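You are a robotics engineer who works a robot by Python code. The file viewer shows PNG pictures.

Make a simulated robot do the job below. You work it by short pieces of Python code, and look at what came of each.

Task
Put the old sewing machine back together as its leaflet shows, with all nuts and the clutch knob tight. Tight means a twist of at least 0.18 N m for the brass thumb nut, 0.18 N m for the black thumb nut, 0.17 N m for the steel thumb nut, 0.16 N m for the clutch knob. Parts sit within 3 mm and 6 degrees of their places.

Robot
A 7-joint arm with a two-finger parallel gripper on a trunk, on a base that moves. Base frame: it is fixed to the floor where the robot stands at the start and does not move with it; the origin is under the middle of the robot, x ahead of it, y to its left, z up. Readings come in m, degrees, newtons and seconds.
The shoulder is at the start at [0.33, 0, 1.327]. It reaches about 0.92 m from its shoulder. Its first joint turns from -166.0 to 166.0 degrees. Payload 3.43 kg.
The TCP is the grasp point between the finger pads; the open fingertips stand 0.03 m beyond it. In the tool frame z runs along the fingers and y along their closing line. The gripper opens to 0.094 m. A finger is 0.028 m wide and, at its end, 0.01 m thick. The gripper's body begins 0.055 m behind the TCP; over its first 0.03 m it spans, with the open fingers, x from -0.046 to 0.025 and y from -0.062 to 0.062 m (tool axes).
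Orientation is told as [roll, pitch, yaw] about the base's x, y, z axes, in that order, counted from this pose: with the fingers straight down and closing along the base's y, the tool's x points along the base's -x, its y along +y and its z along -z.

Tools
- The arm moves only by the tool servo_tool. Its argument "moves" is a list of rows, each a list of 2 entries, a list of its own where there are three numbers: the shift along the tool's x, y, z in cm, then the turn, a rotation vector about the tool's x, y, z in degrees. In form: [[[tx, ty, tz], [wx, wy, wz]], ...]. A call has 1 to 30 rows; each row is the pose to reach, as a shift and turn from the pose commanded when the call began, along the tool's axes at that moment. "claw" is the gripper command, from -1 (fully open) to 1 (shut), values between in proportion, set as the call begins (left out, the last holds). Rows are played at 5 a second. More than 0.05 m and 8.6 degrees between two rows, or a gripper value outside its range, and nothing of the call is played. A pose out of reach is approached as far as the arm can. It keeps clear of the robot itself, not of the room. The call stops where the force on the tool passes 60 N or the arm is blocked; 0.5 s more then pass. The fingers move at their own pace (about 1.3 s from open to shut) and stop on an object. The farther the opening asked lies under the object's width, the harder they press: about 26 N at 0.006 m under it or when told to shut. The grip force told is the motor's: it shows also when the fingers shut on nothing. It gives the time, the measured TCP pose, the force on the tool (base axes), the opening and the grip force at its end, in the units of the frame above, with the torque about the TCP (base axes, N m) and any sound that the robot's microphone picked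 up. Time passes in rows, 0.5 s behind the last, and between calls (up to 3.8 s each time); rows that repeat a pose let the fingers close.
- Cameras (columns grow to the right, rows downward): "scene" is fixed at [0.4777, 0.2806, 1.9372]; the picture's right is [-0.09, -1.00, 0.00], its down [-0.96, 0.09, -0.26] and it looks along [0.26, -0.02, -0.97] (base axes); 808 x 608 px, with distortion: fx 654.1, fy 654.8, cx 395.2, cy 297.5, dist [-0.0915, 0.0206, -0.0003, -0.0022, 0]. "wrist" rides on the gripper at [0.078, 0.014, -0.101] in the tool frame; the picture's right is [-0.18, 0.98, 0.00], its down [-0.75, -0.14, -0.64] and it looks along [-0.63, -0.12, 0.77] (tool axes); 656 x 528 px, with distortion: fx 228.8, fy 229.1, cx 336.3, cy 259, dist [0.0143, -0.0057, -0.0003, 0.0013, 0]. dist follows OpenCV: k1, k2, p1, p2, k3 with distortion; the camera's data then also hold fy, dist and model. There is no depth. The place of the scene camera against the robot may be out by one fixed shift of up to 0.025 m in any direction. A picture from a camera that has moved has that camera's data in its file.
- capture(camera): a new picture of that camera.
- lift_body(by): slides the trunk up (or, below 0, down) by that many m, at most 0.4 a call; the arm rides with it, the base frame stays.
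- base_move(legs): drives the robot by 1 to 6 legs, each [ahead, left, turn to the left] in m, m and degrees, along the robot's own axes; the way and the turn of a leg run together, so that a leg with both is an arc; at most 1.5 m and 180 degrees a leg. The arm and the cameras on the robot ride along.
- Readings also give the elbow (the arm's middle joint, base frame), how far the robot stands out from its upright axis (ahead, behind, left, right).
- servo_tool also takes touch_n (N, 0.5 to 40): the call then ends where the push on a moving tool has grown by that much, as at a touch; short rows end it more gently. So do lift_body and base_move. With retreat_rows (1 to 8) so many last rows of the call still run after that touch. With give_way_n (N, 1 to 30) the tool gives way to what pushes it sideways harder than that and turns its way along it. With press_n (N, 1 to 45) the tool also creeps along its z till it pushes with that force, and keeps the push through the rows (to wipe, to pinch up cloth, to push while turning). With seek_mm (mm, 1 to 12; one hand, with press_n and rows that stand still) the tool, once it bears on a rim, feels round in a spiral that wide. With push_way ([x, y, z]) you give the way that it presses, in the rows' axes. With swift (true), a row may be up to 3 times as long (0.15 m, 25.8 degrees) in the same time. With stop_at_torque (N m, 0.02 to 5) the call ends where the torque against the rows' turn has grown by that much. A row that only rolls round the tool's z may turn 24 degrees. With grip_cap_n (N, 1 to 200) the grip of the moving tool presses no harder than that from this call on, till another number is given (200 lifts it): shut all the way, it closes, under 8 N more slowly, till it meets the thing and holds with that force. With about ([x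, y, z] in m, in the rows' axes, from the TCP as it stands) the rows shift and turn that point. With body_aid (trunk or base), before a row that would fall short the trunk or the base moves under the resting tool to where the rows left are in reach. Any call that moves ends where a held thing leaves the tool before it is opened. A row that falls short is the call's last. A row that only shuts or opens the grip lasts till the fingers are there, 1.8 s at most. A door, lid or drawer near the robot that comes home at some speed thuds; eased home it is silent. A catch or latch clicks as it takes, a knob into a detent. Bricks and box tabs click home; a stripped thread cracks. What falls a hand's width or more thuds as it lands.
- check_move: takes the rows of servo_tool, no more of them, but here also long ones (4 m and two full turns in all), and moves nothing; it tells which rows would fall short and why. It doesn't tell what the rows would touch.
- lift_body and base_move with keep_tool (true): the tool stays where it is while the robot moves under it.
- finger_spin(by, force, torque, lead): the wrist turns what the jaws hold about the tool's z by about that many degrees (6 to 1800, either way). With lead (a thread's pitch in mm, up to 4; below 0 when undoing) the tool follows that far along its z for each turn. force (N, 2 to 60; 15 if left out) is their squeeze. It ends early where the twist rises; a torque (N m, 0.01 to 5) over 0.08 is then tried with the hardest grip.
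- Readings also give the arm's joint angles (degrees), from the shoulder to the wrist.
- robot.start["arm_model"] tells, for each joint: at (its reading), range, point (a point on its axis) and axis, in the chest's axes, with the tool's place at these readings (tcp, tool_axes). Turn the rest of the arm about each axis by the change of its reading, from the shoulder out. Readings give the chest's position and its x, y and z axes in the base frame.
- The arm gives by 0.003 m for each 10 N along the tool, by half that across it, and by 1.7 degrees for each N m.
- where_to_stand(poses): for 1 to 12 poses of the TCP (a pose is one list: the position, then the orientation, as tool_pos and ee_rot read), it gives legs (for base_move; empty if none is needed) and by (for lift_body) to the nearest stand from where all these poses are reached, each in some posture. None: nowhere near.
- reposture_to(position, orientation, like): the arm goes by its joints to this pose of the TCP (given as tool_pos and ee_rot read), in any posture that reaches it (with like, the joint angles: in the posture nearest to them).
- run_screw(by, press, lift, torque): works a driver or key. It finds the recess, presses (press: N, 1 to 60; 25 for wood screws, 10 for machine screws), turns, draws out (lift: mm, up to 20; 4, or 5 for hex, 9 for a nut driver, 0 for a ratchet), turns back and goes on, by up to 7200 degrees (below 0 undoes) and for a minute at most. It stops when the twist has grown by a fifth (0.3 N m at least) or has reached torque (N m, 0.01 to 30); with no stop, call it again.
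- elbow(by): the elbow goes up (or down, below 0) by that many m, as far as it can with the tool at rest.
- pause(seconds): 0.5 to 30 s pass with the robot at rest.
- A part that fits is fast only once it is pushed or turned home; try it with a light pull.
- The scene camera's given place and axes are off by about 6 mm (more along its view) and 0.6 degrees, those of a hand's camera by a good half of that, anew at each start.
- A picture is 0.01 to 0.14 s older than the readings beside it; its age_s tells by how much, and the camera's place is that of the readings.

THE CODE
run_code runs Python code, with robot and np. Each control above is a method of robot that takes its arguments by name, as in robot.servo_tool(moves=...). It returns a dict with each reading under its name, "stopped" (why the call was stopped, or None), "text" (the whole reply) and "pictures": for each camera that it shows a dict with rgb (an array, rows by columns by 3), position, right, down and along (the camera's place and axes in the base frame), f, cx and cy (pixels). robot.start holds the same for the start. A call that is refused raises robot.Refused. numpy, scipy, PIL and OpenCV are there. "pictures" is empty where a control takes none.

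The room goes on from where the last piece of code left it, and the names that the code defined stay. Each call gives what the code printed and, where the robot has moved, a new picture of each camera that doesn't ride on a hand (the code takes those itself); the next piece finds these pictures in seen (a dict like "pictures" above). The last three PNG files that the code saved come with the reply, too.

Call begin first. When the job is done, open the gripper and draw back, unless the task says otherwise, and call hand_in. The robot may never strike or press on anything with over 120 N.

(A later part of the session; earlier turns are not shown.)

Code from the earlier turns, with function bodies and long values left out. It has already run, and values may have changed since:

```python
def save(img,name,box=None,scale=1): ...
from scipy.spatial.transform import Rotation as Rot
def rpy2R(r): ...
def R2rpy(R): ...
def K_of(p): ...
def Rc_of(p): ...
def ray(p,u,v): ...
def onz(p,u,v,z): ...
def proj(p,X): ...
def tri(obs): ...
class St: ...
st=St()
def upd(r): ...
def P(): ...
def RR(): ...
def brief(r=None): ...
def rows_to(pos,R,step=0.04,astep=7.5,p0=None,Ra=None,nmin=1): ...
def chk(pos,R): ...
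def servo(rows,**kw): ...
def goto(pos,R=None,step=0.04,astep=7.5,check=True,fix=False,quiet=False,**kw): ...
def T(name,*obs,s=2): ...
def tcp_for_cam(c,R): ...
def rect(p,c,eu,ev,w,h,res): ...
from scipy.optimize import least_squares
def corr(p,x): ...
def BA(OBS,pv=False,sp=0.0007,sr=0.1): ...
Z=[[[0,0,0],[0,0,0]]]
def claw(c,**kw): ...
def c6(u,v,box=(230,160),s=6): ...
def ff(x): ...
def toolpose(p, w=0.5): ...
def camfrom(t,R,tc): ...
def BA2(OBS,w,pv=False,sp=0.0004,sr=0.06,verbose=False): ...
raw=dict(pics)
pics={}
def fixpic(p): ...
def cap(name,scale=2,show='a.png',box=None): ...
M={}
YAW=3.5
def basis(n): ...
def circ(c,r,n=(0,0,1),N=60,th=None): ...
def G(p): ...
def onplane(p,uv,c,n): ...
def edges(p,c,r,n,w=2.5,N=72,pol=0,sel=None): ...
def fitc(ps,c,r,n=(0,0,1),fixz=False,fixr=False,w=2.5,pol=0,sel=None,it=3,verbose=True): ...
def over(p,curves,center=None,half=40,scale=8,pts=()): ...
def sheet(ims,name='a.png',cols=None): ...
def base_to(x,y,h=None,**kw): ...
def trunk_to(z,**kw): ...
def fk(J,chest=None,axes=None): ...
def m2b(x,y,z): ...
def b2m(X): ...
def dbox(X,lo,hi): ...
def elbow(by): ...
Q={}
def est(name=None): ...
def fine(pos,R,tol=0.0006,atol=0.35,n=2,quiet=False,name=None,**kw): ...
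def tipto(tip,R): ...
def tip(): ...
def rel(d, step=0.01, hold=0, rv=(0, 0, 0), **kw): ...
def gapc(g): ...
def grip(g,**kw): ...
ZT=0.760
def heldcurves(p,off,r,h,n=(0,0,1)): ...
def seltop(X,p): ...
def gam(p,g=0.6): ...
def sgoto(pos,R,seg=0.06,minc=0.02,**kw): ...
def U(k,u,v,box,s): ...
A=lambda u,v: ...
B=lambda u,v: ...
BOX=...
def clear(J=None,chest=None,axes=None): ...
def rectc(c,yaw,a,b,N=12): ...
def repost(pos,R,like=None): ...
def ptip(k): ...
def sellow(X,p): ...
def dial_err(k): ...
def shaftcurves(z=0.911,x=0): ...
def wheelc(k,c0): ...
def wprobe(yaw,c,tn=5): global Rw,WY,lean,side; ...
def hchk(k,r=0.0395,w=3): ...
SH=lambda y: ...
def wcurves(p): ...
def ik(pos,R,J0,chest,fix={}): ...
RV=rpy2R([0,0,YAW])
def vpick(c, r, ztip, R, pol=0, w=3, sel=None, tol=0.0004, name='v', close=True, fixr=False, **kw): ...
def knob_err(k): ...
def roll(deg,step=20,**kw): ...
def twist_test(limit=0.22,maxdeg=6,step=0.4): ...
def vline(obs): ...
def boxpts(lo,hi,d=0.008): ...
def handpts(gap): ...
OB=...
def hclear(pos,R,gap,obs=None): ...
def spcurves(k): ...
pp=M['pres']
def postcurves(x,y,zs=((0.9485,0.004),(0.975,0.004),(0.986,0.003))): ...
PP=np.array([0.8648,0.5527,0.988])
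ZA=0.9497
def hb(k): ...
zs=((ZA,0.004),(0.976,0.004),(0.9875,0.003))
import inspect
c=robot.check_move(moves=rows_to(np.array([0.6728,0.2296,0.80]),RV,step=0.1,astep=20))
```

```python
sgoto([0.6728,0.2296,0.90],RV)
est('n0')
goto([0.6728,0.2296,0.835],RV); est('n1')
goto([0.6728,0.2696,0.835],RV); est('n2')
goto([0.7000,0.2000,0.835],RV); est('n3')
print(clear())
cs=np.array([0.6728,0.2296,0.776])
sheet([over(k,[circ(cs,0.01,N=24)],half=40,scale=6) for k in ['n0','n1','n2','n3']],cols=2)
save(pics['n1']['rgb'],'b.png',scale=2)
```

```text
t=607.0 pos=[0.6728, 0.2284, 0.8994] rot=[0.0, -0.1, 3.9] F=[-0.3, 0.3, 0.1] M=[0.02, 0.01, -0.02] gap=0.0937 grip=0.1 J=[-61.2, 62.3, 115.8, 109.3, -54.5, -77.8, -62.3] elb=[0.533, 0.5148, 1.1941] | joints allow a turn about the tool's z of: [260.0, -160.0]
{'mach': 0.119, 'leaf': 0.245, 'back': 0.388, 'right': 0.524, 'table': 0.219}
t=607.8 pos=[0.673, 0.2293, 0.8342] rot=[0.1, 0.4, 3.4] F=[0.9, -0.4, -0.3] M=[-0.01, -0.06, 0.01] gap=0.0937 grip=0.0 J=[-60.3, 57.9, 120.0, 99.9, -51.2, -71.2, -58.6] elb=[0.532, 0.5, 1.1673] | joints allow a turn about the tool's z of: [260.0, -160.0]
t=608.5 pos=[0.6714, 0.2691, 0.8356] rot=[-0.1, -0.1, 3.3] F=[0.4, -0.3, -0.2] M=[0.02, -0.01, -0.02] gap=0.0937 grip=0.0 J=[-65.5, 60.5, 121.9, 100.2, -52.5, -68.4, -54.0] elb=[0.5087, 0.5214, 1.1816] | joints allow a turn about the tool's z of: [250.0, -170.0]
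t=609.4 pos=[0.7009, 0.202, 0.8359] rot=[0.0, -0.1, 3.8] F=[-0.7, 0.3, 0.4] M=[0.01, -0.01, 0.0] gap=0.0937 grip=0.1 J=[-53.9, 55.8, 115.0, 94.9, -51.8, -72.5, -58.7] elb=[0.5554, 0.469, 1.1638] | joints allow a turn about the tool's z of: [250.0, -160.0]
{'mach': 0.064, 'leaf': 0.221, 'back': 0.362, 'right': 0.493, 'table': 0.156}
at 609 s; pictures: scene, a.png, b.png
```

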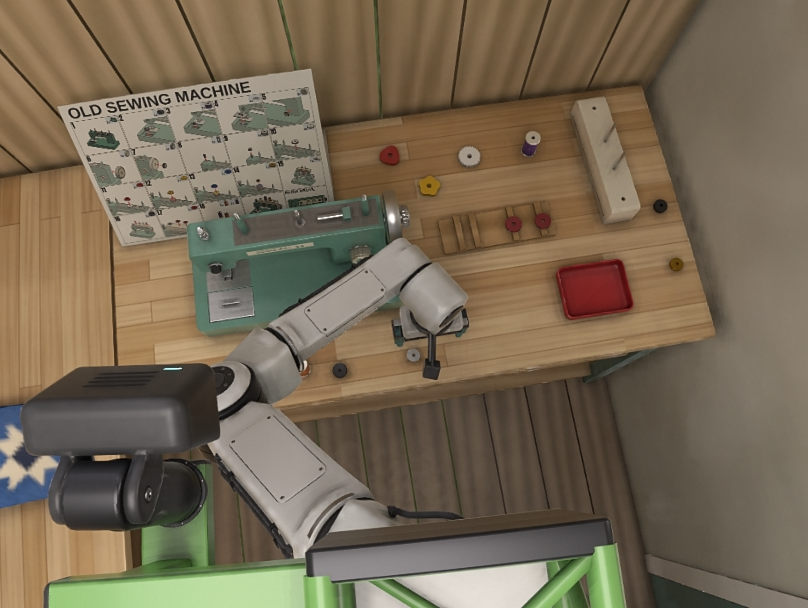

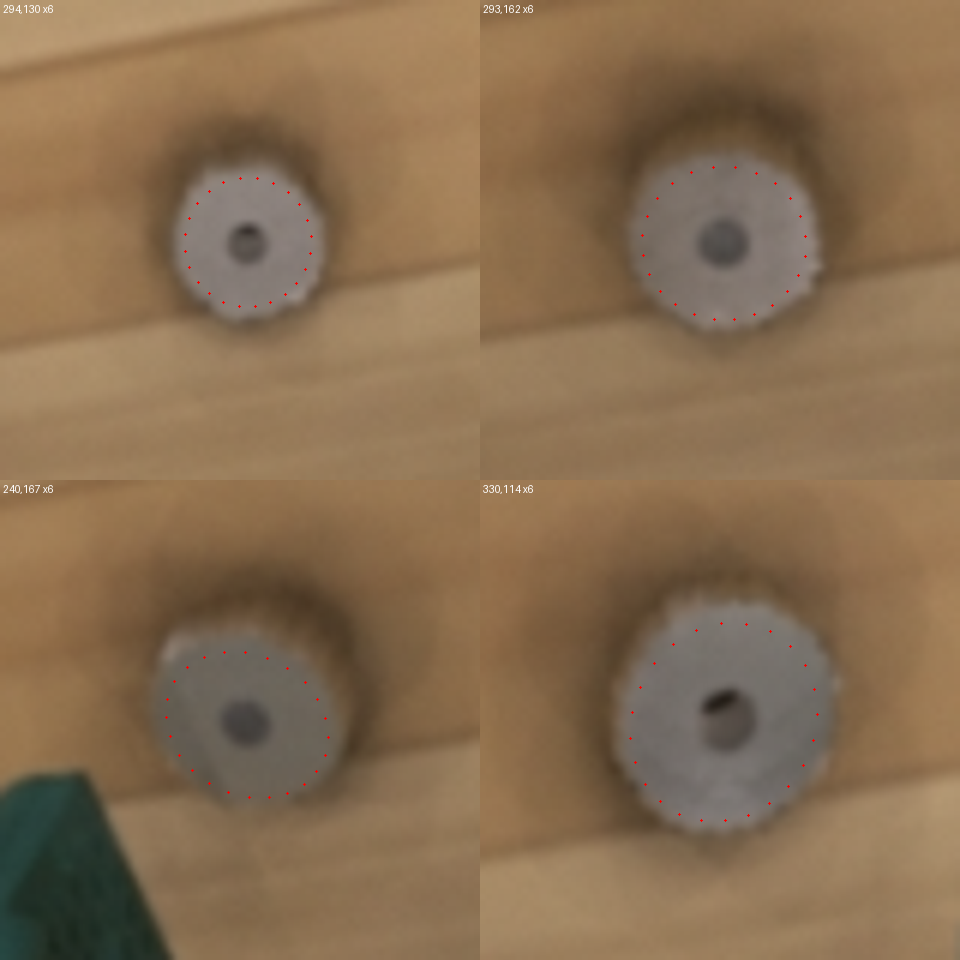

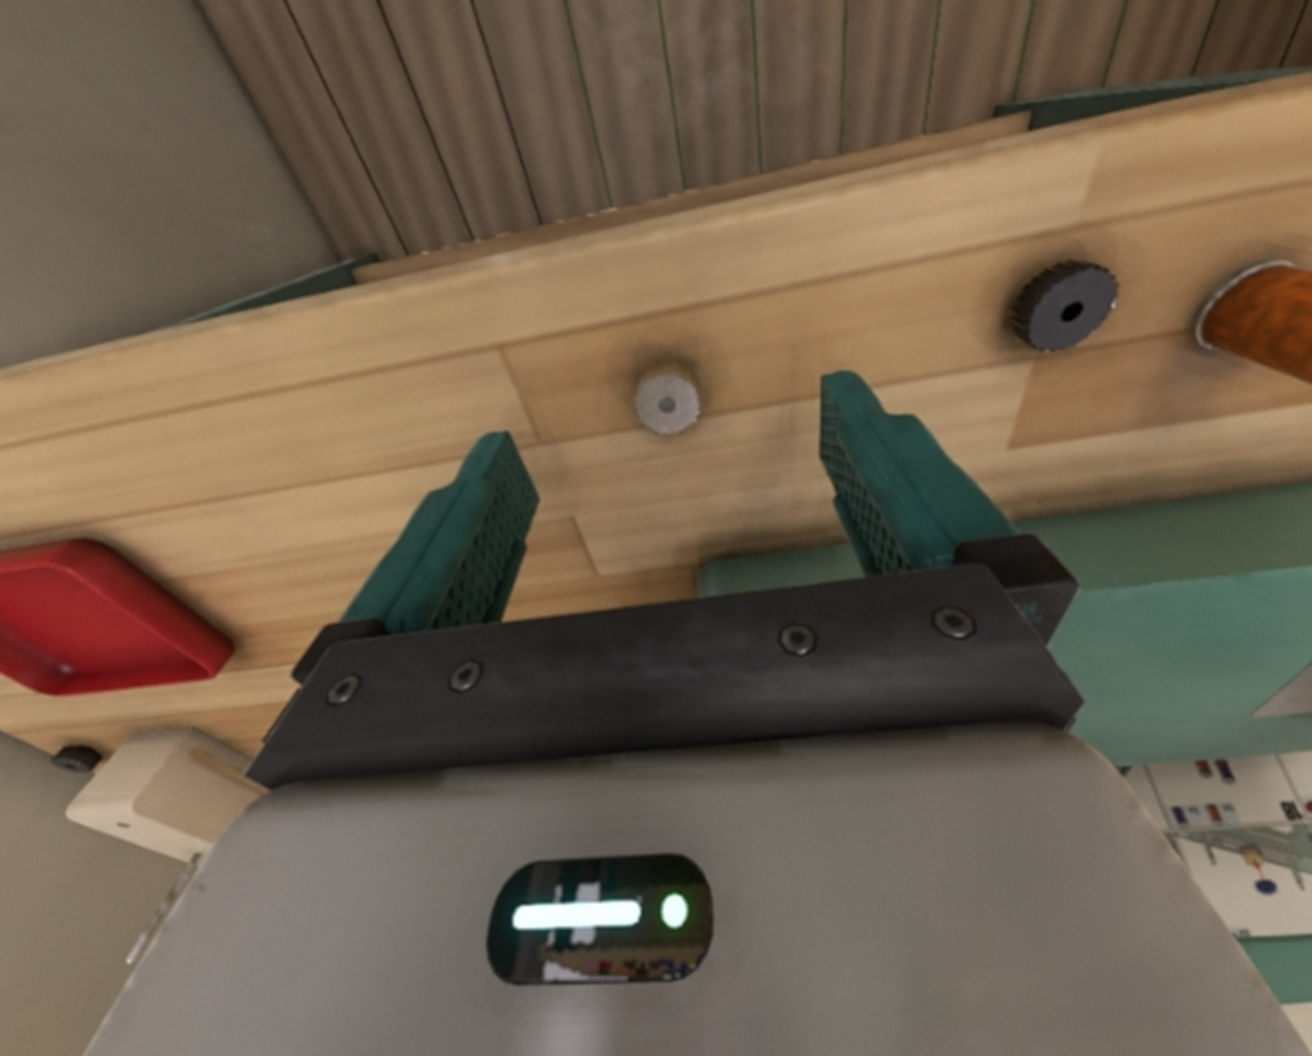

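```python
ks=['n0','n1','n2','n3']
ch,rh=fitc(ks,cs+[0,0.0008,0],0.003,pol=1,w=2)
co,ro=fitc(ks,ch,0.012,w=2,fixz=True)
sheet([over(k,[circ(ch,rh,N=16),circ(ch,0.012,N=24),circ([ch[0],ch[1],ZT],0.012,N=24)],center=ch,half=30,scale=8) for k in ks],cols=2)
```

```text
c [0.6722 0.2298 0.7767] dia 6.18 med res 0.14 [72, 72, 72, 68]
c [0.6722 0.2296 0.7767] dia 23.0 med res 0.22 [72, 71, 50, 64]
at 609 s; pictures: a.png
```

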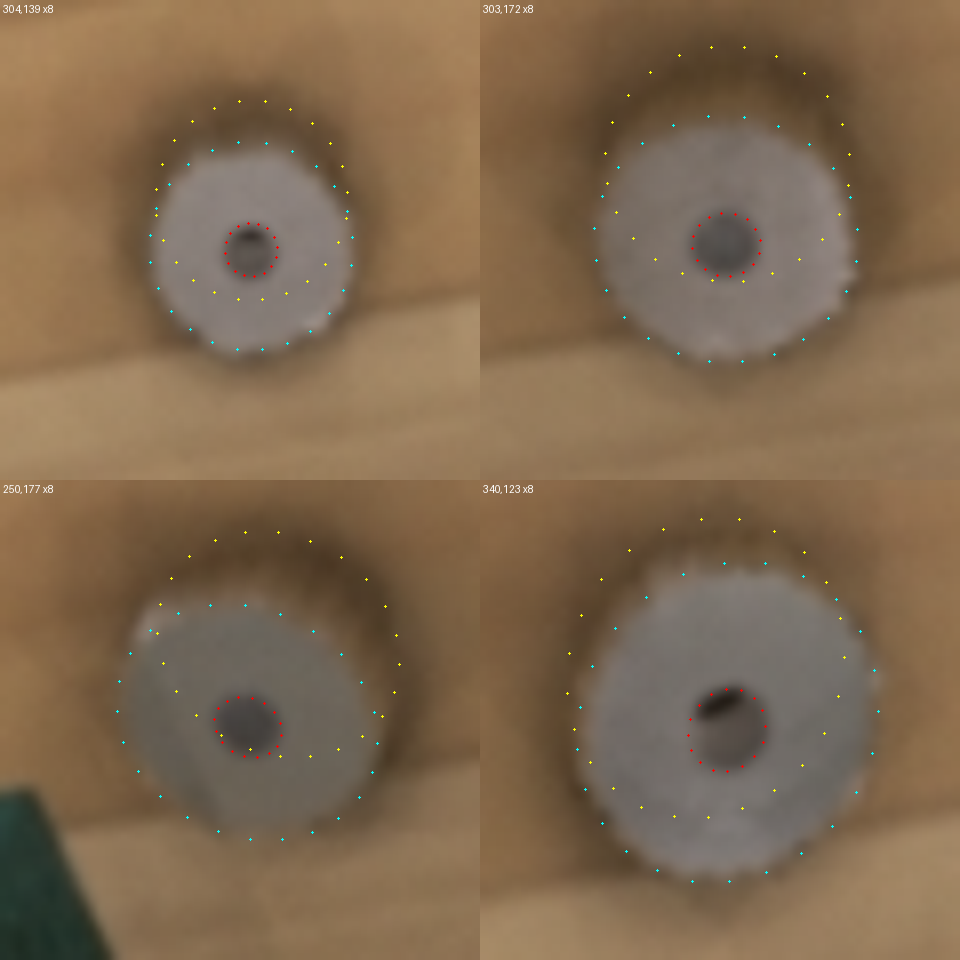

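```python
cs=np.array([0.6722,0.2297,0.7767])
goto([cs[0],cs[1],0.83],RV,claw=gapc(0.045))
fine([cs[0],cs[1],0.812],RV,n=1)
hs=vpick(cs,0.0031,0.7635,RV,pol=1,w=2.5,tol=0.0005,name='v',close=False)
sheet([over('v',[circ(cs,0.0031,N=16),circ(cs,0.012,N=24)],center=cs,half=60,scale=6,pts=[ptip('v')])])
```

```text
t=610.4 pos=[0.6723, 0.2292, 0.829] rot=[-0.1, -0.1, 3.3] F=[-0.7, 0.4, -0.1] M=[0.01, 0.02, 0.01] gap=0.0447 grip=0.0 J=[-60.0, 57.8, 120.5, 99.4, -50.6, -70.1, -58.8] elb=[0.5301, 0.4969, 1.1654] | joints allow a turn about the tool's z of: [260.0, -160.0]
fine: err mm [ 0.51 -0.16  1.14] deg [-0.08 -0.11 -0.09] J [-59.9, 56.3, 121.2, 96.8, -49.7, -68.6, -57.9] F [-0.4, -0.1, 0.2] {'mach': 0.074, 'leaf': 0.237, 'back': 0.39, 'right': 0.524, 'table': 0.134}
 obj [0.6724 0.2299 0.7767] dia 6.5 err [ -0.39   0.35 -19.64]
 obj [0.672  0.2297 0.7767] dia 6.3 err [ 0.63 -0.85 -2.24]
 obj [0.6718 0.2297 0.7767] dia 6.3 err [0.   0.68 0.94]
 obj [0.6709 0.2291 0.7767] dia 6.2 err [-0.25 -0.6   0.11]
 obj [0.6716 0.2297 0.7767] dia 6.3 err [-0.57  0.37 -0.26]
at 614 s; pictures: scene, a.png
```

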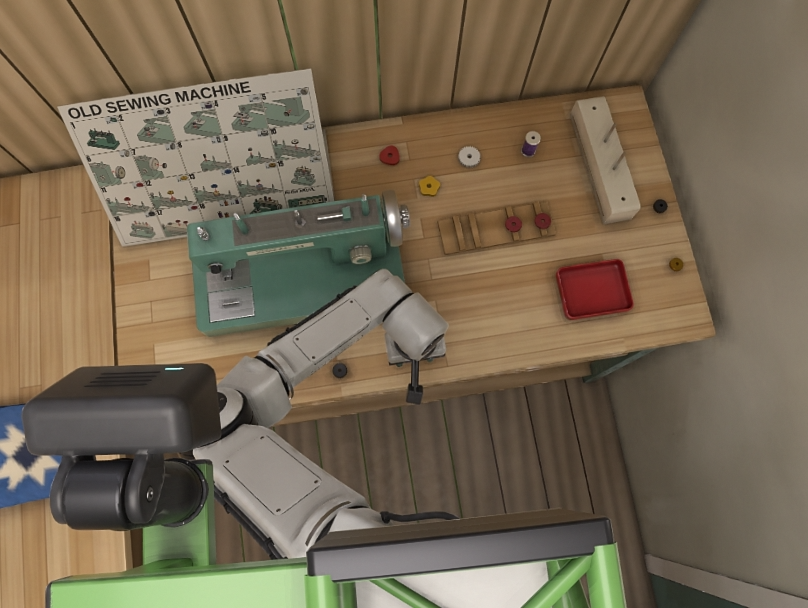

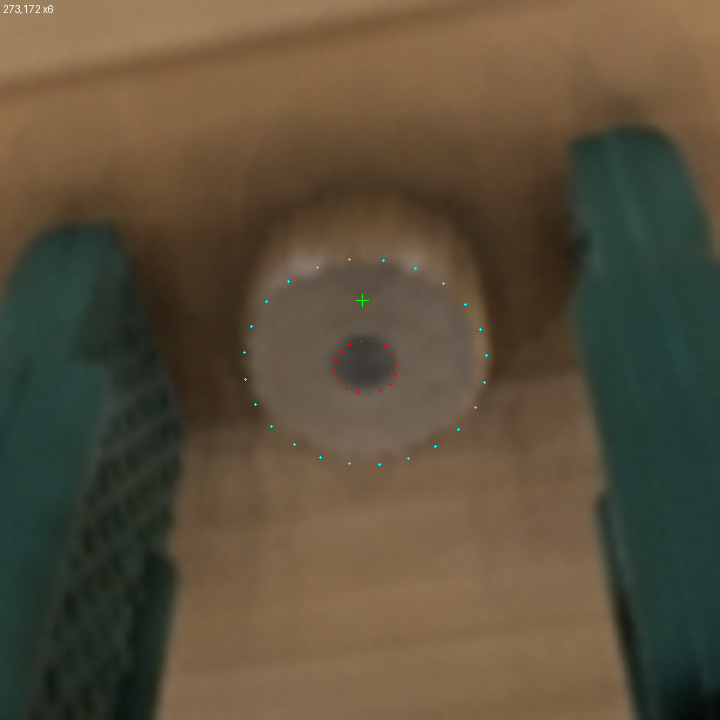

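```python
r=servo(Z*2,claw=1); brief(r)
def heldfit(name,c_t,r,pol=1,w=2.5,fixr=False,sel=None):
    p=pics[name]; c=p['tcp']+p['R']@np.array(c_t); n=-p['R'][:,2]
    cc,rr=fitc([name],c,r,n=n,fixz=True,fixr=fixr,w=w,pol=pol,sel=sel,verbose=False)
    ct=p['R'].T@(cc-p['tcp']); print(name,'held c (tool mm)',(ct*1000).round(2),'dia',round(rr*2000,2)); return ct
est('h0'); zt=(pics['h0']['R'].T@(cs-pics['h0']['tcp']))[2]
ct=heldfit('h0',[0,0,zt],0.0031)
rel([0,0,0.05],step=0.01)
est('h1'); ct=heldfit('h1',ct,0.0031); ct2=heldfit('h1',ct,0.0115,pol=0)
def hc(name,ct,r,N=24,dz=0):
    p=pics[name]; return circ(p['tcp']+p['R']@(np.array(ct)+[0,0,dz]),r,n=-p['R'][:,2],N=N)
sheet([over(k,[hc(k,ct,0.0031,16),hc(k,ct,0.0115),hc(k,ct,0.0115,dz=0.015)],half=40,scale=8) for k in ['h0','h1']])
```

```text
t=615.5 pos=[0.6719, 0.2292, 0.7931] rot=[-0.2, 0.0, 3.8] F=[-0.1, 0.1, -0.5] M=[-0.01, -0.01, -0.02] gap=0.0239 grip=26.2 J=[-59.6, 54.5, 121.8, 93.5, -48.8, -66.8, -56.9] elb=[0.5277, 0.4837, 1.1516] | mean force: [-0.13, -0.28, 0.39] | joints allow a turn about the tool's z of: [250.0, -160.0]
h0 held c (tool mm) [ 0.65  0.41 16.64] dia 6.21
t=616.9 pos=[0.6729, 0.2297, 0.8425] rot=[-0.2, 0.0, 3.8] F=[-0.7, 0.3, 0.3] M=[-0.02, -0.04, -0.02] gap=0.0239 grip=25.4 J=[-60.3, 58.7, 119.9, 101.5, -51.3, -71.6, -60.0] elb=[0.5322, 0.5025, 1.1717] | joints allow a turn about the tool's z of: [260.0, -160.0]
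h1 held c (tool mm) [ 0.66  0.28 16.64] dia 6.22
h1 held c (tool mm) [ 0.67 -0.26 16.64] dia 22.4
at 617 s; pictures: scene, a.png
```

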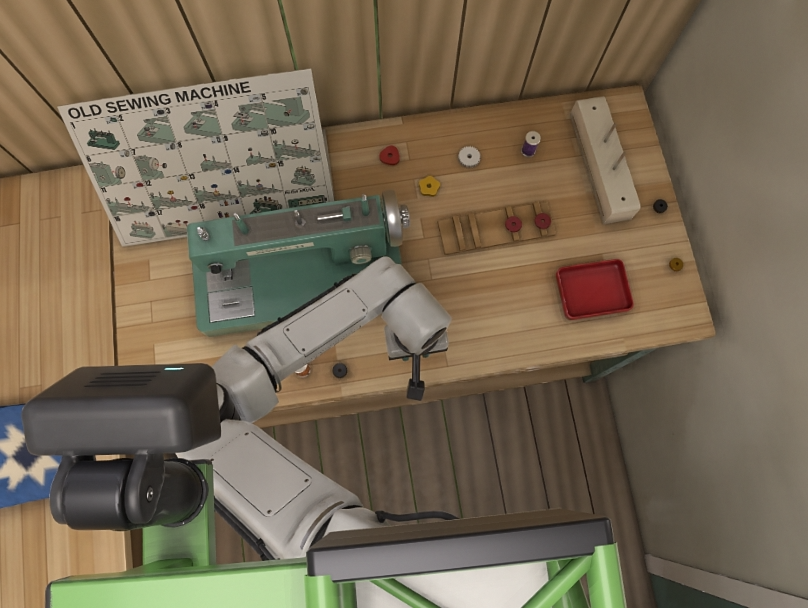

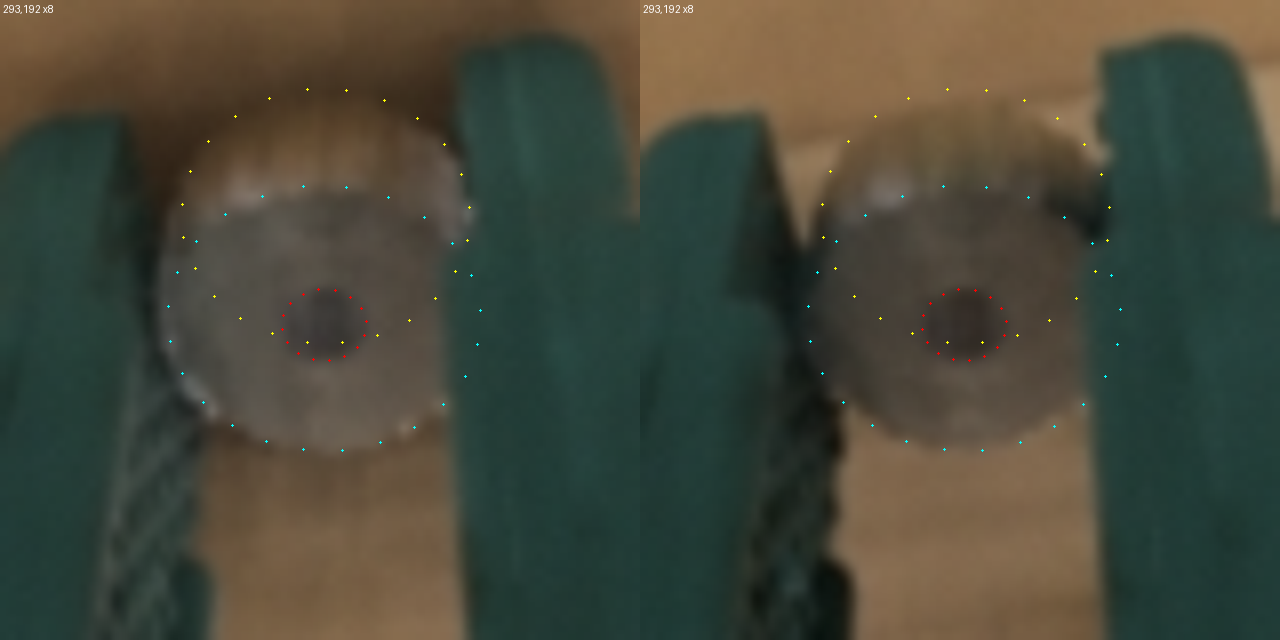

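```python
rel([0,0,-0.044],step=0.01)
rel([0,0,-0.008],step=0.001,touch_n=2.5)
est('h2')
grip(0.034)
rel([0,0,0.0008])
est('h3')
roll(90,step=15)
est('h4')
r=servo(Z*2,claw=1); brief(r)
est('h5')
for k in ['h2','h3','h4','h5']:
    print(pics[k]['tcp'].round(4),R2rpy(pics[k]['R']))
    heldfit(k,ct,0.0031)
c34,_=fitc(['h3','h4'],cs,0.0031,pol=1)
sheet([over(k,[hc(k,ct,0.0031,16),hc(k,ct,0.0115)],half=40,scale=6) for k in ['h2','h3','h4','h5']],cols=2)
```

```text
t=618.2 pos=[0.671, 0.2285, 0.799] rot=[-0.2, 0.1, 3.8] F=[0.2, 0.1, -0.3] M=[-0.01, 0.02, -0.02] gap=0.0239 grip=25.5 J=[-59.7, 54.9, 121.6, 94.5, -49.0, -67.4, -57.3] elb=[0.5267, 0.489, 1.1523] | joints allow a turn about the tool's z of: [250.0, -160.0]
t=620.5 pos=[0.6715, 0.23, 0.7937] rot=[-0.2, 0.1, 3.8] F=[0.0, 0.5, 0.7] M=[-0.01, 0.01, -0.03] gap=0.0239 grip=25.5 J=[-59.8, 54.4, 121.8, 93.6, -48.7, -66.8, -56.9] elb=[0.5236, 0.4869, 1.152] STOP:stopped in row 8: the force on the tool changed by as much as was asked; the commanded pose now lies on the row's line, as far along as the tool got | joints allow a turn about the tool's z of: [250.0, -160.0] | stopped in row 8: the force on the tool changed by as much as was asked; the commanded pose now lies on the row's line, as far along as the tool got
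t=621.3 pos=[0.6717, 0.2282, 0.7925] rot=[-0.2, 0.1, 3.8] F=[-0.3, 0.6, 1.3] M=[0.02, 0.03, 0.03] gap=0.0341 grip=0.1 J=[-59.6, 54.3, 121.8, 93.5, -48.6, -66.8, -56.9] elb=[0.5228, 0.4824, 1.1501] | mean force: [0.0, 0.1, 0.49] | joints allow a turn about the tool's z of: [250.0, -160.0]
t=621.7 pos=[0.6711, 0.2284, 0.7938] rot=[-0.2, 0.1, 3.8] F=[-0.7, 0.3, -0.5] M=[0.01, -0.03, -0.01] gap=0.0341 grip=0.0 J=[-59.7, 54.4, 121.8, 93.6, -48.7, -66.9, -57.0] elb=[0.5228, 0.4824, 1.1501] | joints allow a turn about the tool's z of: [250.0, -160.0]
t=623.4 pos=[0.6708, 0.2282, 0.7937] rot=[0.1, -0.1, -86.6] F=[-0.6, 0.7, 0.7] M=[-0.01, 0.04, -0.05] gap=0.0341 grip=0.1 J=[-45.0, 67.7, 133.5, 92.2, -58.8, -51.5, 19.2] elb=[0.6064, 0.4686, 1.2177] | joints allow a turn about the tool's z of: [160.0, -250.0]
t=624.3 pos=[0.6714, 0.2285, 0.7944] rot=[0.1, -0.1, -86.5] F=[0.2, -0.1, 0.0] M=[-0.02, 0.0, 0.01] gap=0.0239 grip=25.8 J=[-45.0, 67.8, 133.4, 92.3, -58.9, -51.5, 19.2] elb=[0.6064, 0.4686, 1.2177] | mean force: [-0.09, -0.04, 0.34] | joints allow a turn about the tool's z of: [160.0, -250.0]
[0.6716 0.2297 0.7943] [-0.1293  0.0258  3.8365]
h2 held c (tool mm) [ 0.66  0.25 16.64] dia 6.25
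[0.6717 0.2285 0.7941] [-0.1572  0.0438  3.8083]
h3 held c (tool mm) [ 0.82  0.76 16.64] dia 6.31
[0.671  0.2289 0.794 ] [  0.0951  -0.1615 -86.576 ]
h4 held c (tool mm) [ 1.93  0.96 16.64] dia 6.32
[0.6724 0.2286 0.7943] [  0.1206  -0.0816 -86.4783]
h5 held c (tool mm) [ 2.21  0.36 16.64] dia 6.07
c [0.6718 0.2294 0.7753] dia 6.45 med res 0.18 [72, 72]
at 624 s; pictures: scene, a.png
```

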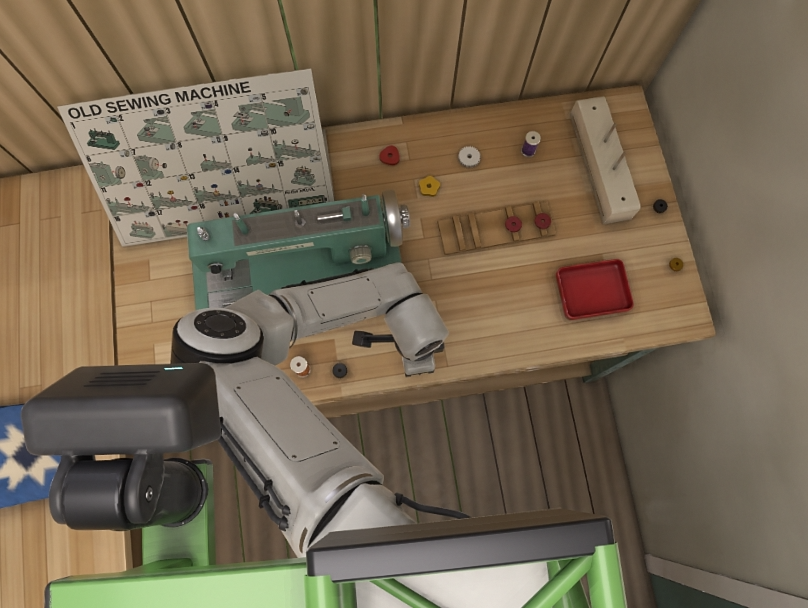

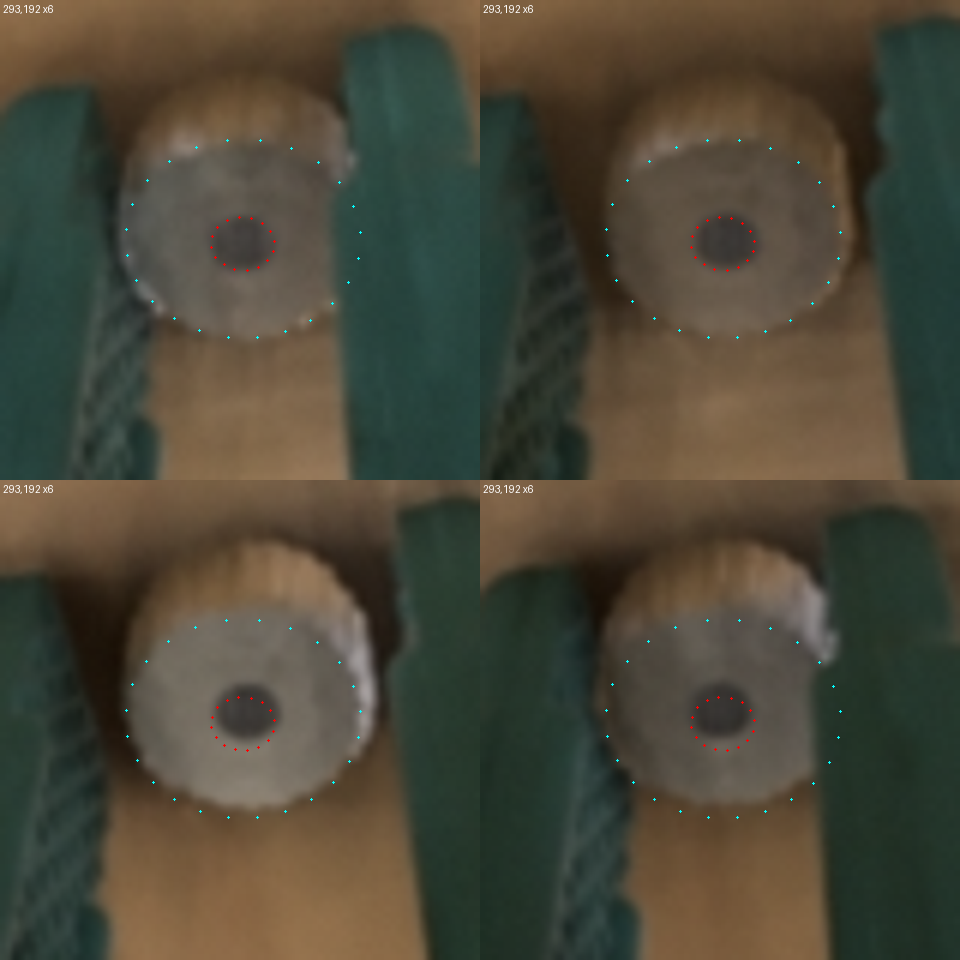

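```python
rel([0,0,0.06],step=0.015)
roll(-90,step=15)
sgoto([0.68,0.25,1.12],RV)
base_to(0.12,0.36)
PP=np.array(PP); print(PP)
c=robot.check_move(moves=rows_to(np.array([PP[0],PP[1],1.0]),RV,step=0.1,astep=20)); print(c['text'])
sgoto([PP[0],PP[1],1.09],RV)
est('p0')
save(pics['p0']['rgb'],'b.png',scale=2)
```

```text
t=625.5 pos=[0.6722, 0.2275, 0.855] rot=[0.1, -0.1, -86.5] F=[-0.7, 1.0, 0.2] M=[-0.01, -0.01, 0.03] gap=0.0239 grip=25.8 J=[-47.0, 73.9, 130.5, 102.0, -61.0, -56.4, 16.6] elb=[0.6086, 0.4891, 1.2555] | joints allow a turn about the tool's z of: [170.0, -250.0]
t=627.2 pos=[0.6718, 0.2282, 0.8541] rot=[-0.2, 0.0, 3.5] F=[0.3, 0.7, -0.9] M=[-0.03, -0.03, -0.01] gap=0.0239 grip=25.9 J=[-61.9, 58.0, 118.1, 103.4, -51.0, -74.5, -58.6] elb=[0.5242, 0.5038, 1.1725] | joints allow a turn about the tool's z of: [260.0, -160.0]
t=631.8 pos=[0.6792, 0.2476, 1.1226] rot=[0.2, 0.0, 3.6] F=[-0.7, -0.3, 0.1] M=[-0.01, -0.02, -0.01] gap=0.0239 grip=26.0 J=[-61.6, 77.6, 91.5, 125.2, -78.9, -96.2, -66.7] elb=[0.5573, 0.5514, 1.3023] | joints allow a turn about the tool's z of: [80.0, -110.0]
{'mach': 0.255, 'leaf': 0.351, 'back': 0.377, 'right': 0.543, 'table': 0.443}
t=633.4 pos=[0.7831, 0.3567, 1.1215] rot=[0.2, 0.0, 3.6] F=[0.3, 0.0, -0.8] M=[-0.03, 0.01, 0.01] gap=0.0239 grip=26.5 J=[-61.6, 77.5, 91.5, 125.2, -78.8, -96.1, -66.7] elb=[0.6579, 0.6582, 1.2998]
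[0.1251, 0.355, 0.1] [0.4543, 0.3595, 1.3815] [0.764, 0.45, 0.375, 0.307]
[0.8648 0.5527 0.988 ]
every row is in reach
t=637.7 pos=[0.8638, 0.5526, 1.0908] rot=[-0.3, 0.1, 3.6] F=[-0.7, 1.3, -1.0] M=[-0.01, -0.04, 0.01] gap=0.0239 grip=25.8 J=[-77.2, 78.8, 92.5, 99.3, -78.9, -89.2, -25.9] elb=[0.5706, 0.7054, 1.3076] | joints allow a turn about the tool's z of: [70.0, -150.0]
{'mach': 0.152, 'leaf': 0.176, 'back': 0.202, 'right': 0.657, 'table': 0.412}
at 638 s; pictures: scene, b.png
```

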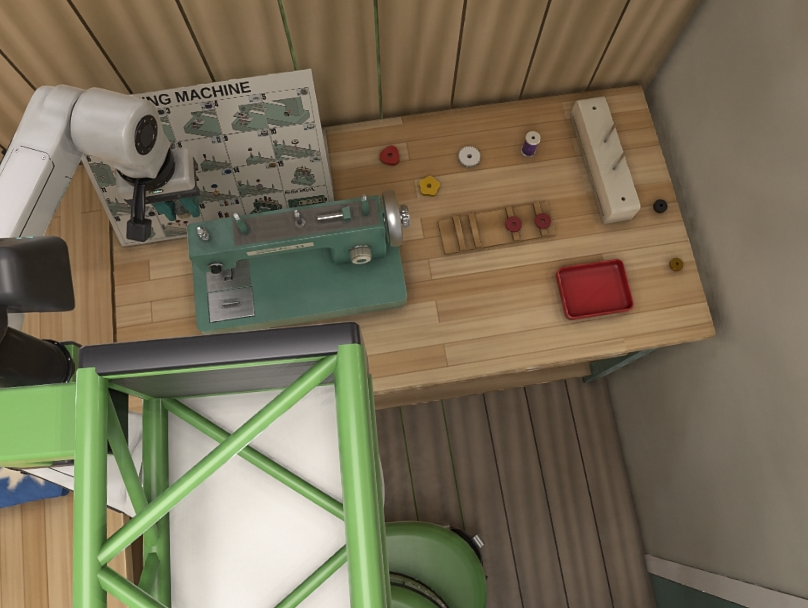

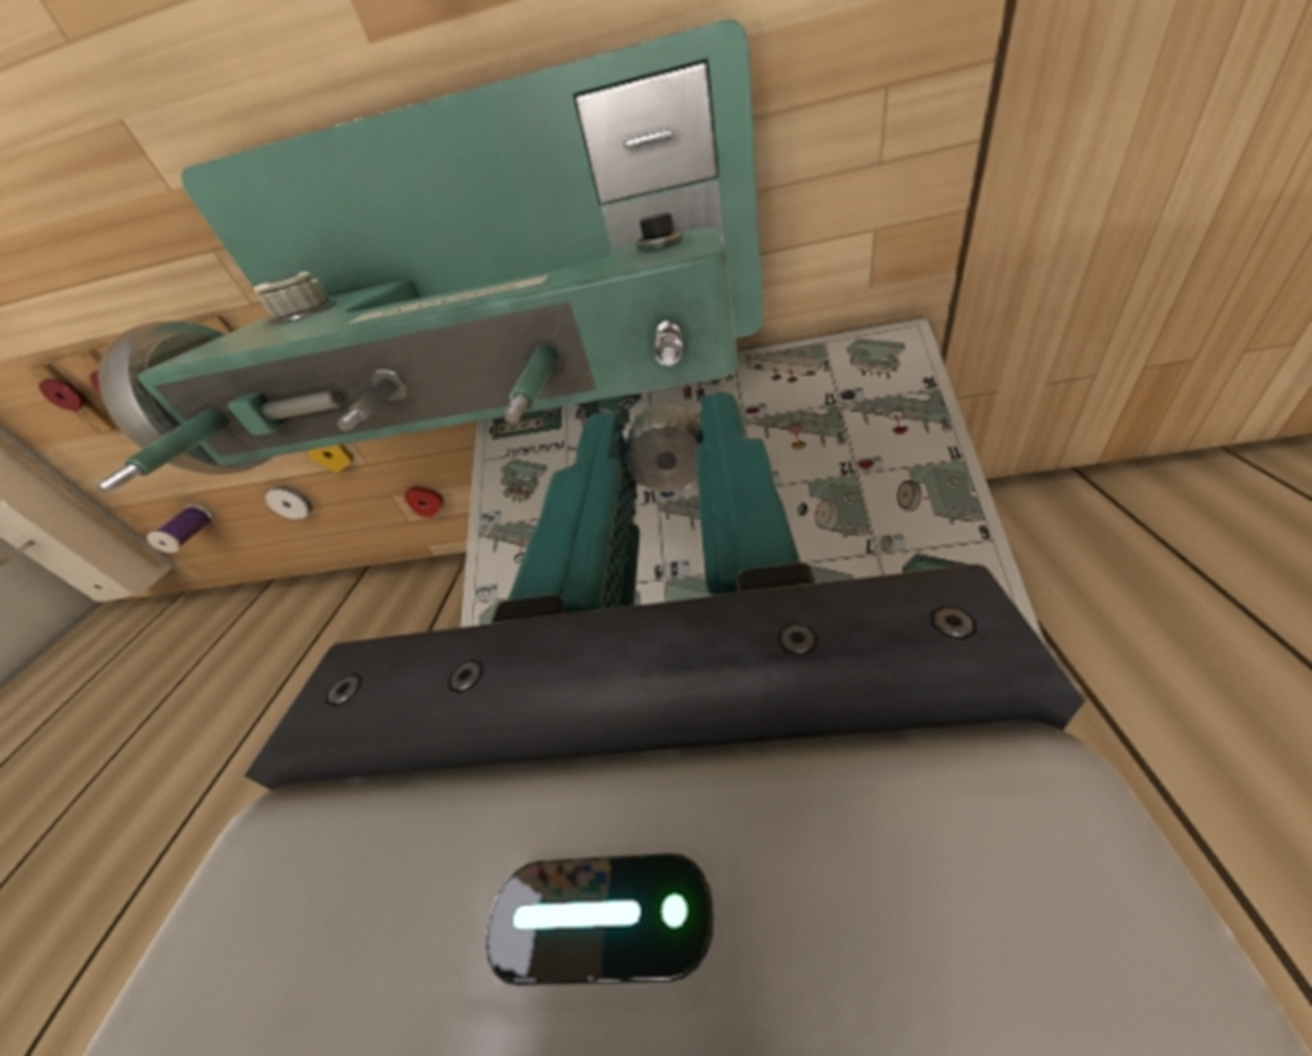

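```python
goto([PP[0]+0.02,PP[1],1.05],RV); est('p1')
goto([PP[0]+0.02,PP[1]+0.035,1.04],RV); est('p2')
goto([PP[0]+0.06,PP[1],1.055],RV); est('p3')
goto([PP[0],PP[1],1.055],RV); est('p4')
def pc(x,y,zt=0.988): return [circ([x,y,zt],0.003,N=16),circ([x,y,0.976],0.004,N=16),circ([x,y,ZA],0.0075,N=20)]
sheet([over(k,pc(PP[0],PP[1]),center=[PP[0],PP[1],0.975],half=30,scale=8) for k in ['p1','p2','p3','p4']],cols=2)
```

```text
t=638.5 pos=[0.884, 0.5525, 1.0497] rot=[0.0, -0.3, 3.6] F=[0.3, -0.3, -1.0] M=[0.02, 0.0, -0.02] gap=0.0239 grip=26.0 J=[-74.3, 75.5, 94.5, 93.8, -75.0, -86.4, -24.0] elb=[0.5856, 0.6937, 1.2863] | joints allow a turn about the tool's z of: [140.0, -160.0]
t=639.2 pos=[0.8857, 0.5872, 1.0409] rot=[0.1, 0.2, 3.1] F=[0.4, -0.5, -0.8] M=[0.0, -0.01, -0.02] gap=0.0239 grip=25.8 J=[-75.8, 75.8, 95.3, 88.9, -75.9, -84.8, -17.6] elb=[0.5749, 0.6971, 1.287] | joints allow a turn about the tool's z of: [170.0, -170.0]
t=640.0 pos=[0.9256, 0.5539, 1.0551] rot=[0.0, -0.2, 3.8] F=[0.8, 0.2, -0.1] M=[0.02, -0.02, 0.02] gap=0.0239 grip=26.2 J=[-68.6, 76.1, 92.5, 85.3, -76.3, -86.2, -21.1] elb=[0.6187, 0.6793, 1.2898] | joints allow a turn about the tool's z of: [190.0, -160.0]
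t=640.9 pos=[0.8631, 0.5533, 1.0551] rot=[0.0, 0.2, 3.2] F=[0.0, -0.1, 0.8] M=[-0.02, 0.0, -0.02] gap=0.0239 grip=26.5 J=[-77.1, 76.1, 95.1, 97.6, -75.7, -87.1, -24.8] elb=[0.5706, 0.6995, 1.2857] | joints allow a turn about the tool's z of: [110.0, -160.0]
at 641 s; pictures: scene, a.png
```

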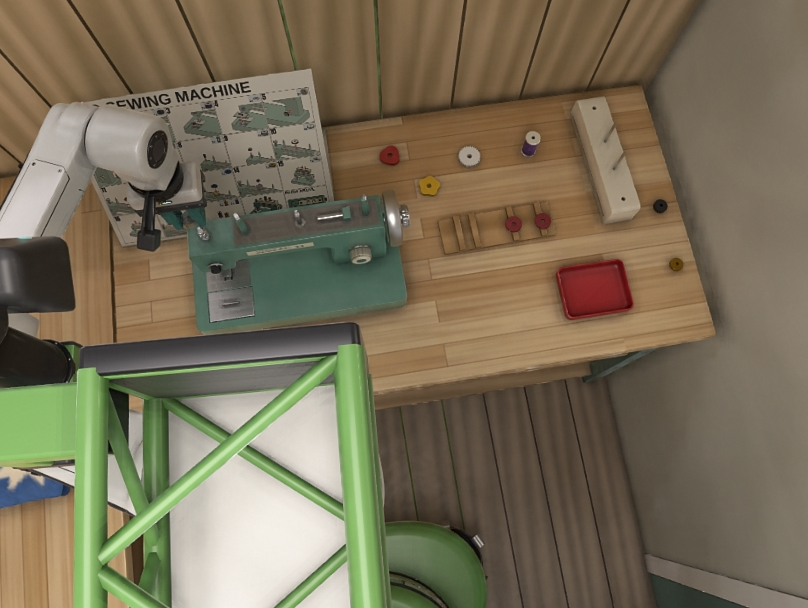

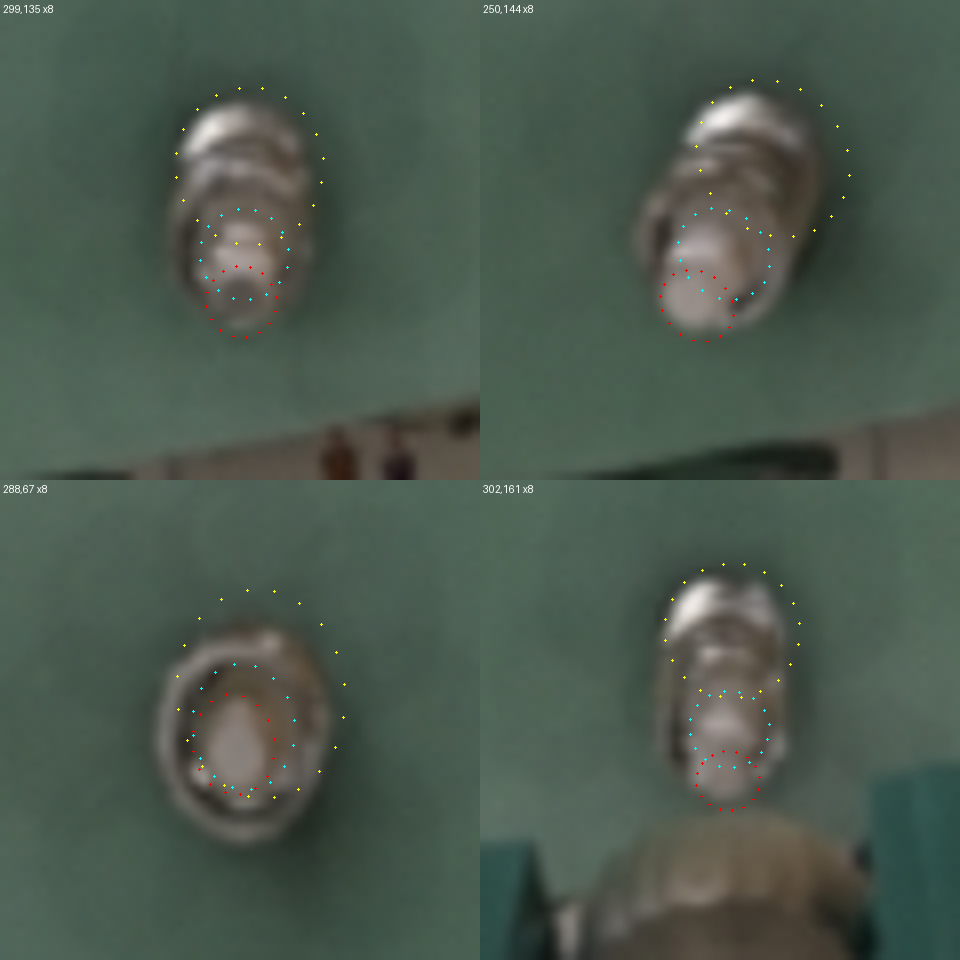

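```python
def TC(obs,s=8):
    # obs: (pic,x0,y0,u,v) in crop coords
    A=[];b=[]
    def f(X): return np.concatenate([proj(G(k),X)-np.array([x0+u/s-.5,y0+v/s-.5]) for k,x0,y0,u,v in obs])
    sol=least_squares(f,np.array([0.86,0.45,0.95]),x_scale=0.001); print(sol.x.round(5),'res px',sol.fun.round(2)); return sol.x
X=TC([('p1',299,135,240,300),('p2',250,144,212,298),('p3',288,67,237,278),('p4',302,161,247,297)])
ctn=np.array([0.0006,0,0.019])
heldfit('p4',[0.0022,0,0.01664],0.0031)
print(pics['p4']['tcp'],R2rpy(pics['p4']['R']))
```

```text
[0.8655 0.5523 0.9854] res px [-0.19  0.01  1.12  0.64 -0.62 -0.57 -0.25 -0.01]
p4 held c (tool mm) [ 2.22  0.3  16.64] dia 6.15
[0.864  0.5536 1.0546] [-0.0446  0.2163  3.3002]
at 641 s; pictures: none, as the robot has not moved
```

```python
def avgpose(n=4):
    ts=[];Rs=[]
    for i in range(n):
        r=upd(robot.pause(seconds=0.5)); t,R_=est('tmp'); ts.append(t); Rs.append(R_)
    return np.mean(ts,0),Rot.from_matrix(Rs).mean().as_matrix(),np.std(ts,0)
tgt=np.array([0.8652,0.5525,0.986])
tp=tgt+[0,0,0.007]-RV@np.array([0.0006,0,0.0337])
fine(tp,RV,n=1)
t,R_,sd=avgpose(4); nb=t+R_@np.array([0.0006,0,0.0337]); print('nut bottom',nb.round(4),R2rpy(R_),sd*1000, 'err',((tgt-nb)*1000).round(2))
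est('p5')
sheet([over('p5',pc(tgt[0],tgt[1],0.986)+[hc('p5',ctn,0.0117),hc('p5',ctn,0.0117,dz=0.0147)],center=[PP[0],PP[1],0.985],half=45,scale=8)])
```

```text
Traceback (most recent call last):
  File "code27", line 6, in est
    p=cap(name,show=None); return p['tcp'],p['R']
  File "code20", line 8, in cap
    r=robot.capture(camera='wrist'); p=r['pictures']['wrist']; p['tcp']=P(); p['R']=RR(); raw[name]=p; pics[name]=fixpic(p)
                                                                                                                  ~~~~~~^^^
  File "code20", line 5, in fixpic
    t,R=toolpose(p,0.5); q=camfrom(t,R,TC); q['rgb']=p['rgb']; q['tcp']=t; q['R']=R; return q
                           ~~~~~~~^^^^^^^^
  File "code19", line 9, in camfrom
    q=dict(tc); q['position']=t+R@tc['position']; M=Rc_of(tc)@R.T; q['right'],q['down'],q['along']=M; return q
TypeError: 'function' object is not iterable
at 642 s; pictures: scene
```

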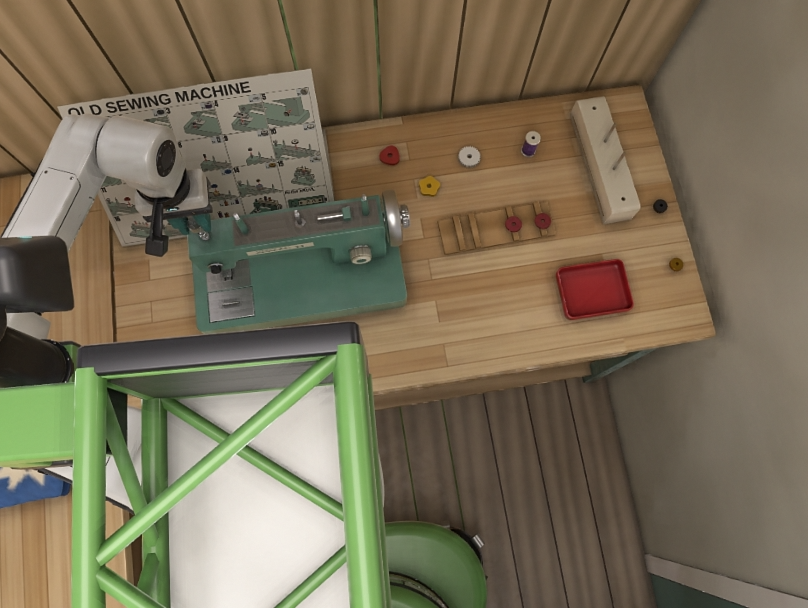

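```python
tri_crop=TC
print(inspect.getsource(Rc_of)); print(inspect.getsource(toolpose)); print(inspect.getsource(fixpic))
p=pics['p4']; print([k for k in p])
TC={k:v for k,v in p.items() if k not in('rgb','tcp','R')}
TC['position']=p['R'].T@(np.array(p['position'])-p['tcp'])
Mx=np.array([p['right'],p['down'],p['along']])@p['R']; TC['right'],TC['down'],TC['along']=Mx
print(TC)
q=fixpic(raw['p3']); print(np.abs(q['position']-pics['p3']['position']).max(),np.abs(q['right']-pics['p3']['right']).max())
import types
used=set()
for n_,f in list(globals().items()):
    if isinstance(f,types.FunctionType) and f.__code__.co_filename.startswith('code'):
        def names(co):
            s=set(co.co_names)
            for c_ in co.co_consts:
                if isinstance(c_,types.CodeType): s|=names(c_)
            return s
        used|=names(f.__code__)
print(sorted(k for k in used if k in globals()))
```

```text
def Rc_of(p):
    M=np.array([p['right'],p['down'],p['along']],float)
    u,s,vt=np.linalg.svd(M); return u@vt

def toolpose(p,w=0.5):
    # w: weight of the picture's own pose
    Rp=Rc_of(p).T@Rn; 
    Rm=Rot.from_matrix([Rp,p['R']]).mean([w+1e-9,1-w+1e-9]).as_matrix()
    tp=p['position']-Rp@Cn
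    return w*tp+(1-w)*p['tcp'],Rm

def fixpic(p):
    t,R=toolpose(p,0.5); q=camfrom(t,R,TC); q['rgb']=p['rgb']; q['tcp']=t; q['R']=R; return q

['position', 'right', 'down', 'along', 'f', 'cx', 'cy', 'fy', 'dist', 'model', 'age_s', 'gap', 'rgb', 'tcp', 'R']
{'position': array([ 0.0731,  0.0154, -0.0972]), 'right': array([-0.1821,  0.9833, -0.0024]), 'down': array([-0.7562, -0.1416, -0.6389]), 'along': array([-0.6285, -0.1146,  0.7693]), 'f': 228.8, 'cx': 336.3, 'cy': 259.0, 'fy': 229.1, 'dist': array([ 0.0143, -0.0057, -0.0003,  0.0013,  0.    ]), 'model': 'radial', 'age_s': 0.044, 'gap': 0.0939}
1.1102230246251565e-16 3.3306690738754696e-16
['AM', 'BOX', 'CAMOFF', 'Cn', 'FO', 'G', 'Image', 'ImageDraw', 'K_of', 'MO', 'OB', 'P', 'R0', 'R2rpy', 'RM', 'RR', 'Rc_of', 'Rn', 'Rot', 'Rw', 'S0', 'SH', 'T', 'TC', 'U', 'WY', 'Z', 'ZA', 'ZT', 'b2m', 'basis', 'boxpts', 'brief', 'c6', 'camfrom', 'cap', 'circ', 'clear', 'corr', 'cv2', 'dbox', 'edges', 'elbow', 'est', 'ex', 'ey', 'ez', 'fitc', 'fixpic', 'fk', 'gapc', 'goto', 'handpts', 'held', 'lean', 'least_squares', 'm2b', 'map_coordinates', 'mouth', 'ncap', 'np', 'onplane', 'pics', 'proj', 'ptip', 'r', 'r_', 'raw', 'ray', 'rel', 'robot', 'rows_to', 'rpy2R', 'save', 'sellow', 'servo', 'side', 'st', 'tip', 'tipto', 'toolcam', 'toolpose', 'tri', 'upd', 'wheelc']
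at 642 s; pictures: none, as the robot has not moved
```

```python
fine(tp,RV,n=1)
t,R_,sd=avgpose(4); nb=t+R_@np.array([0.0006,0,0.0337]); print('nut bottom',nb.round(4),R2rpy(R_),sd*1000, 'err',((tgt-nb)*1000).round(2))
est('p5')
sheet([over('p5',pc(tgt[0],tgt[1],0.986)+[hc('p5',ctn,0.0117),hc('p5',ctn,0.0117,dz=0.0147)],center=[PP[0],PP[1],0.985],half=45,scale=8)])
```

```text
fine: err mm [ 0.68  0.07 -0.96] deg [-0.14 -0.31  0.34] J [-76.9, 73.8, 97.4, 96.0, -73.0, -84.2, -24.8] F [0.7, 0.2, -0.1] {'mach': 0.086, 'leaf': 0.124, 'back': 0.205, 'right': 0.656, 'table': 0.346}
nut bottom [0.866  0.5524 0.992 ] [-0.2701 -0.2733  3.8584] [0.0007 0.0239 0.0007] err [-0.76  0.06 -6.05]
at 644 s; pictures: scene, a.png
```

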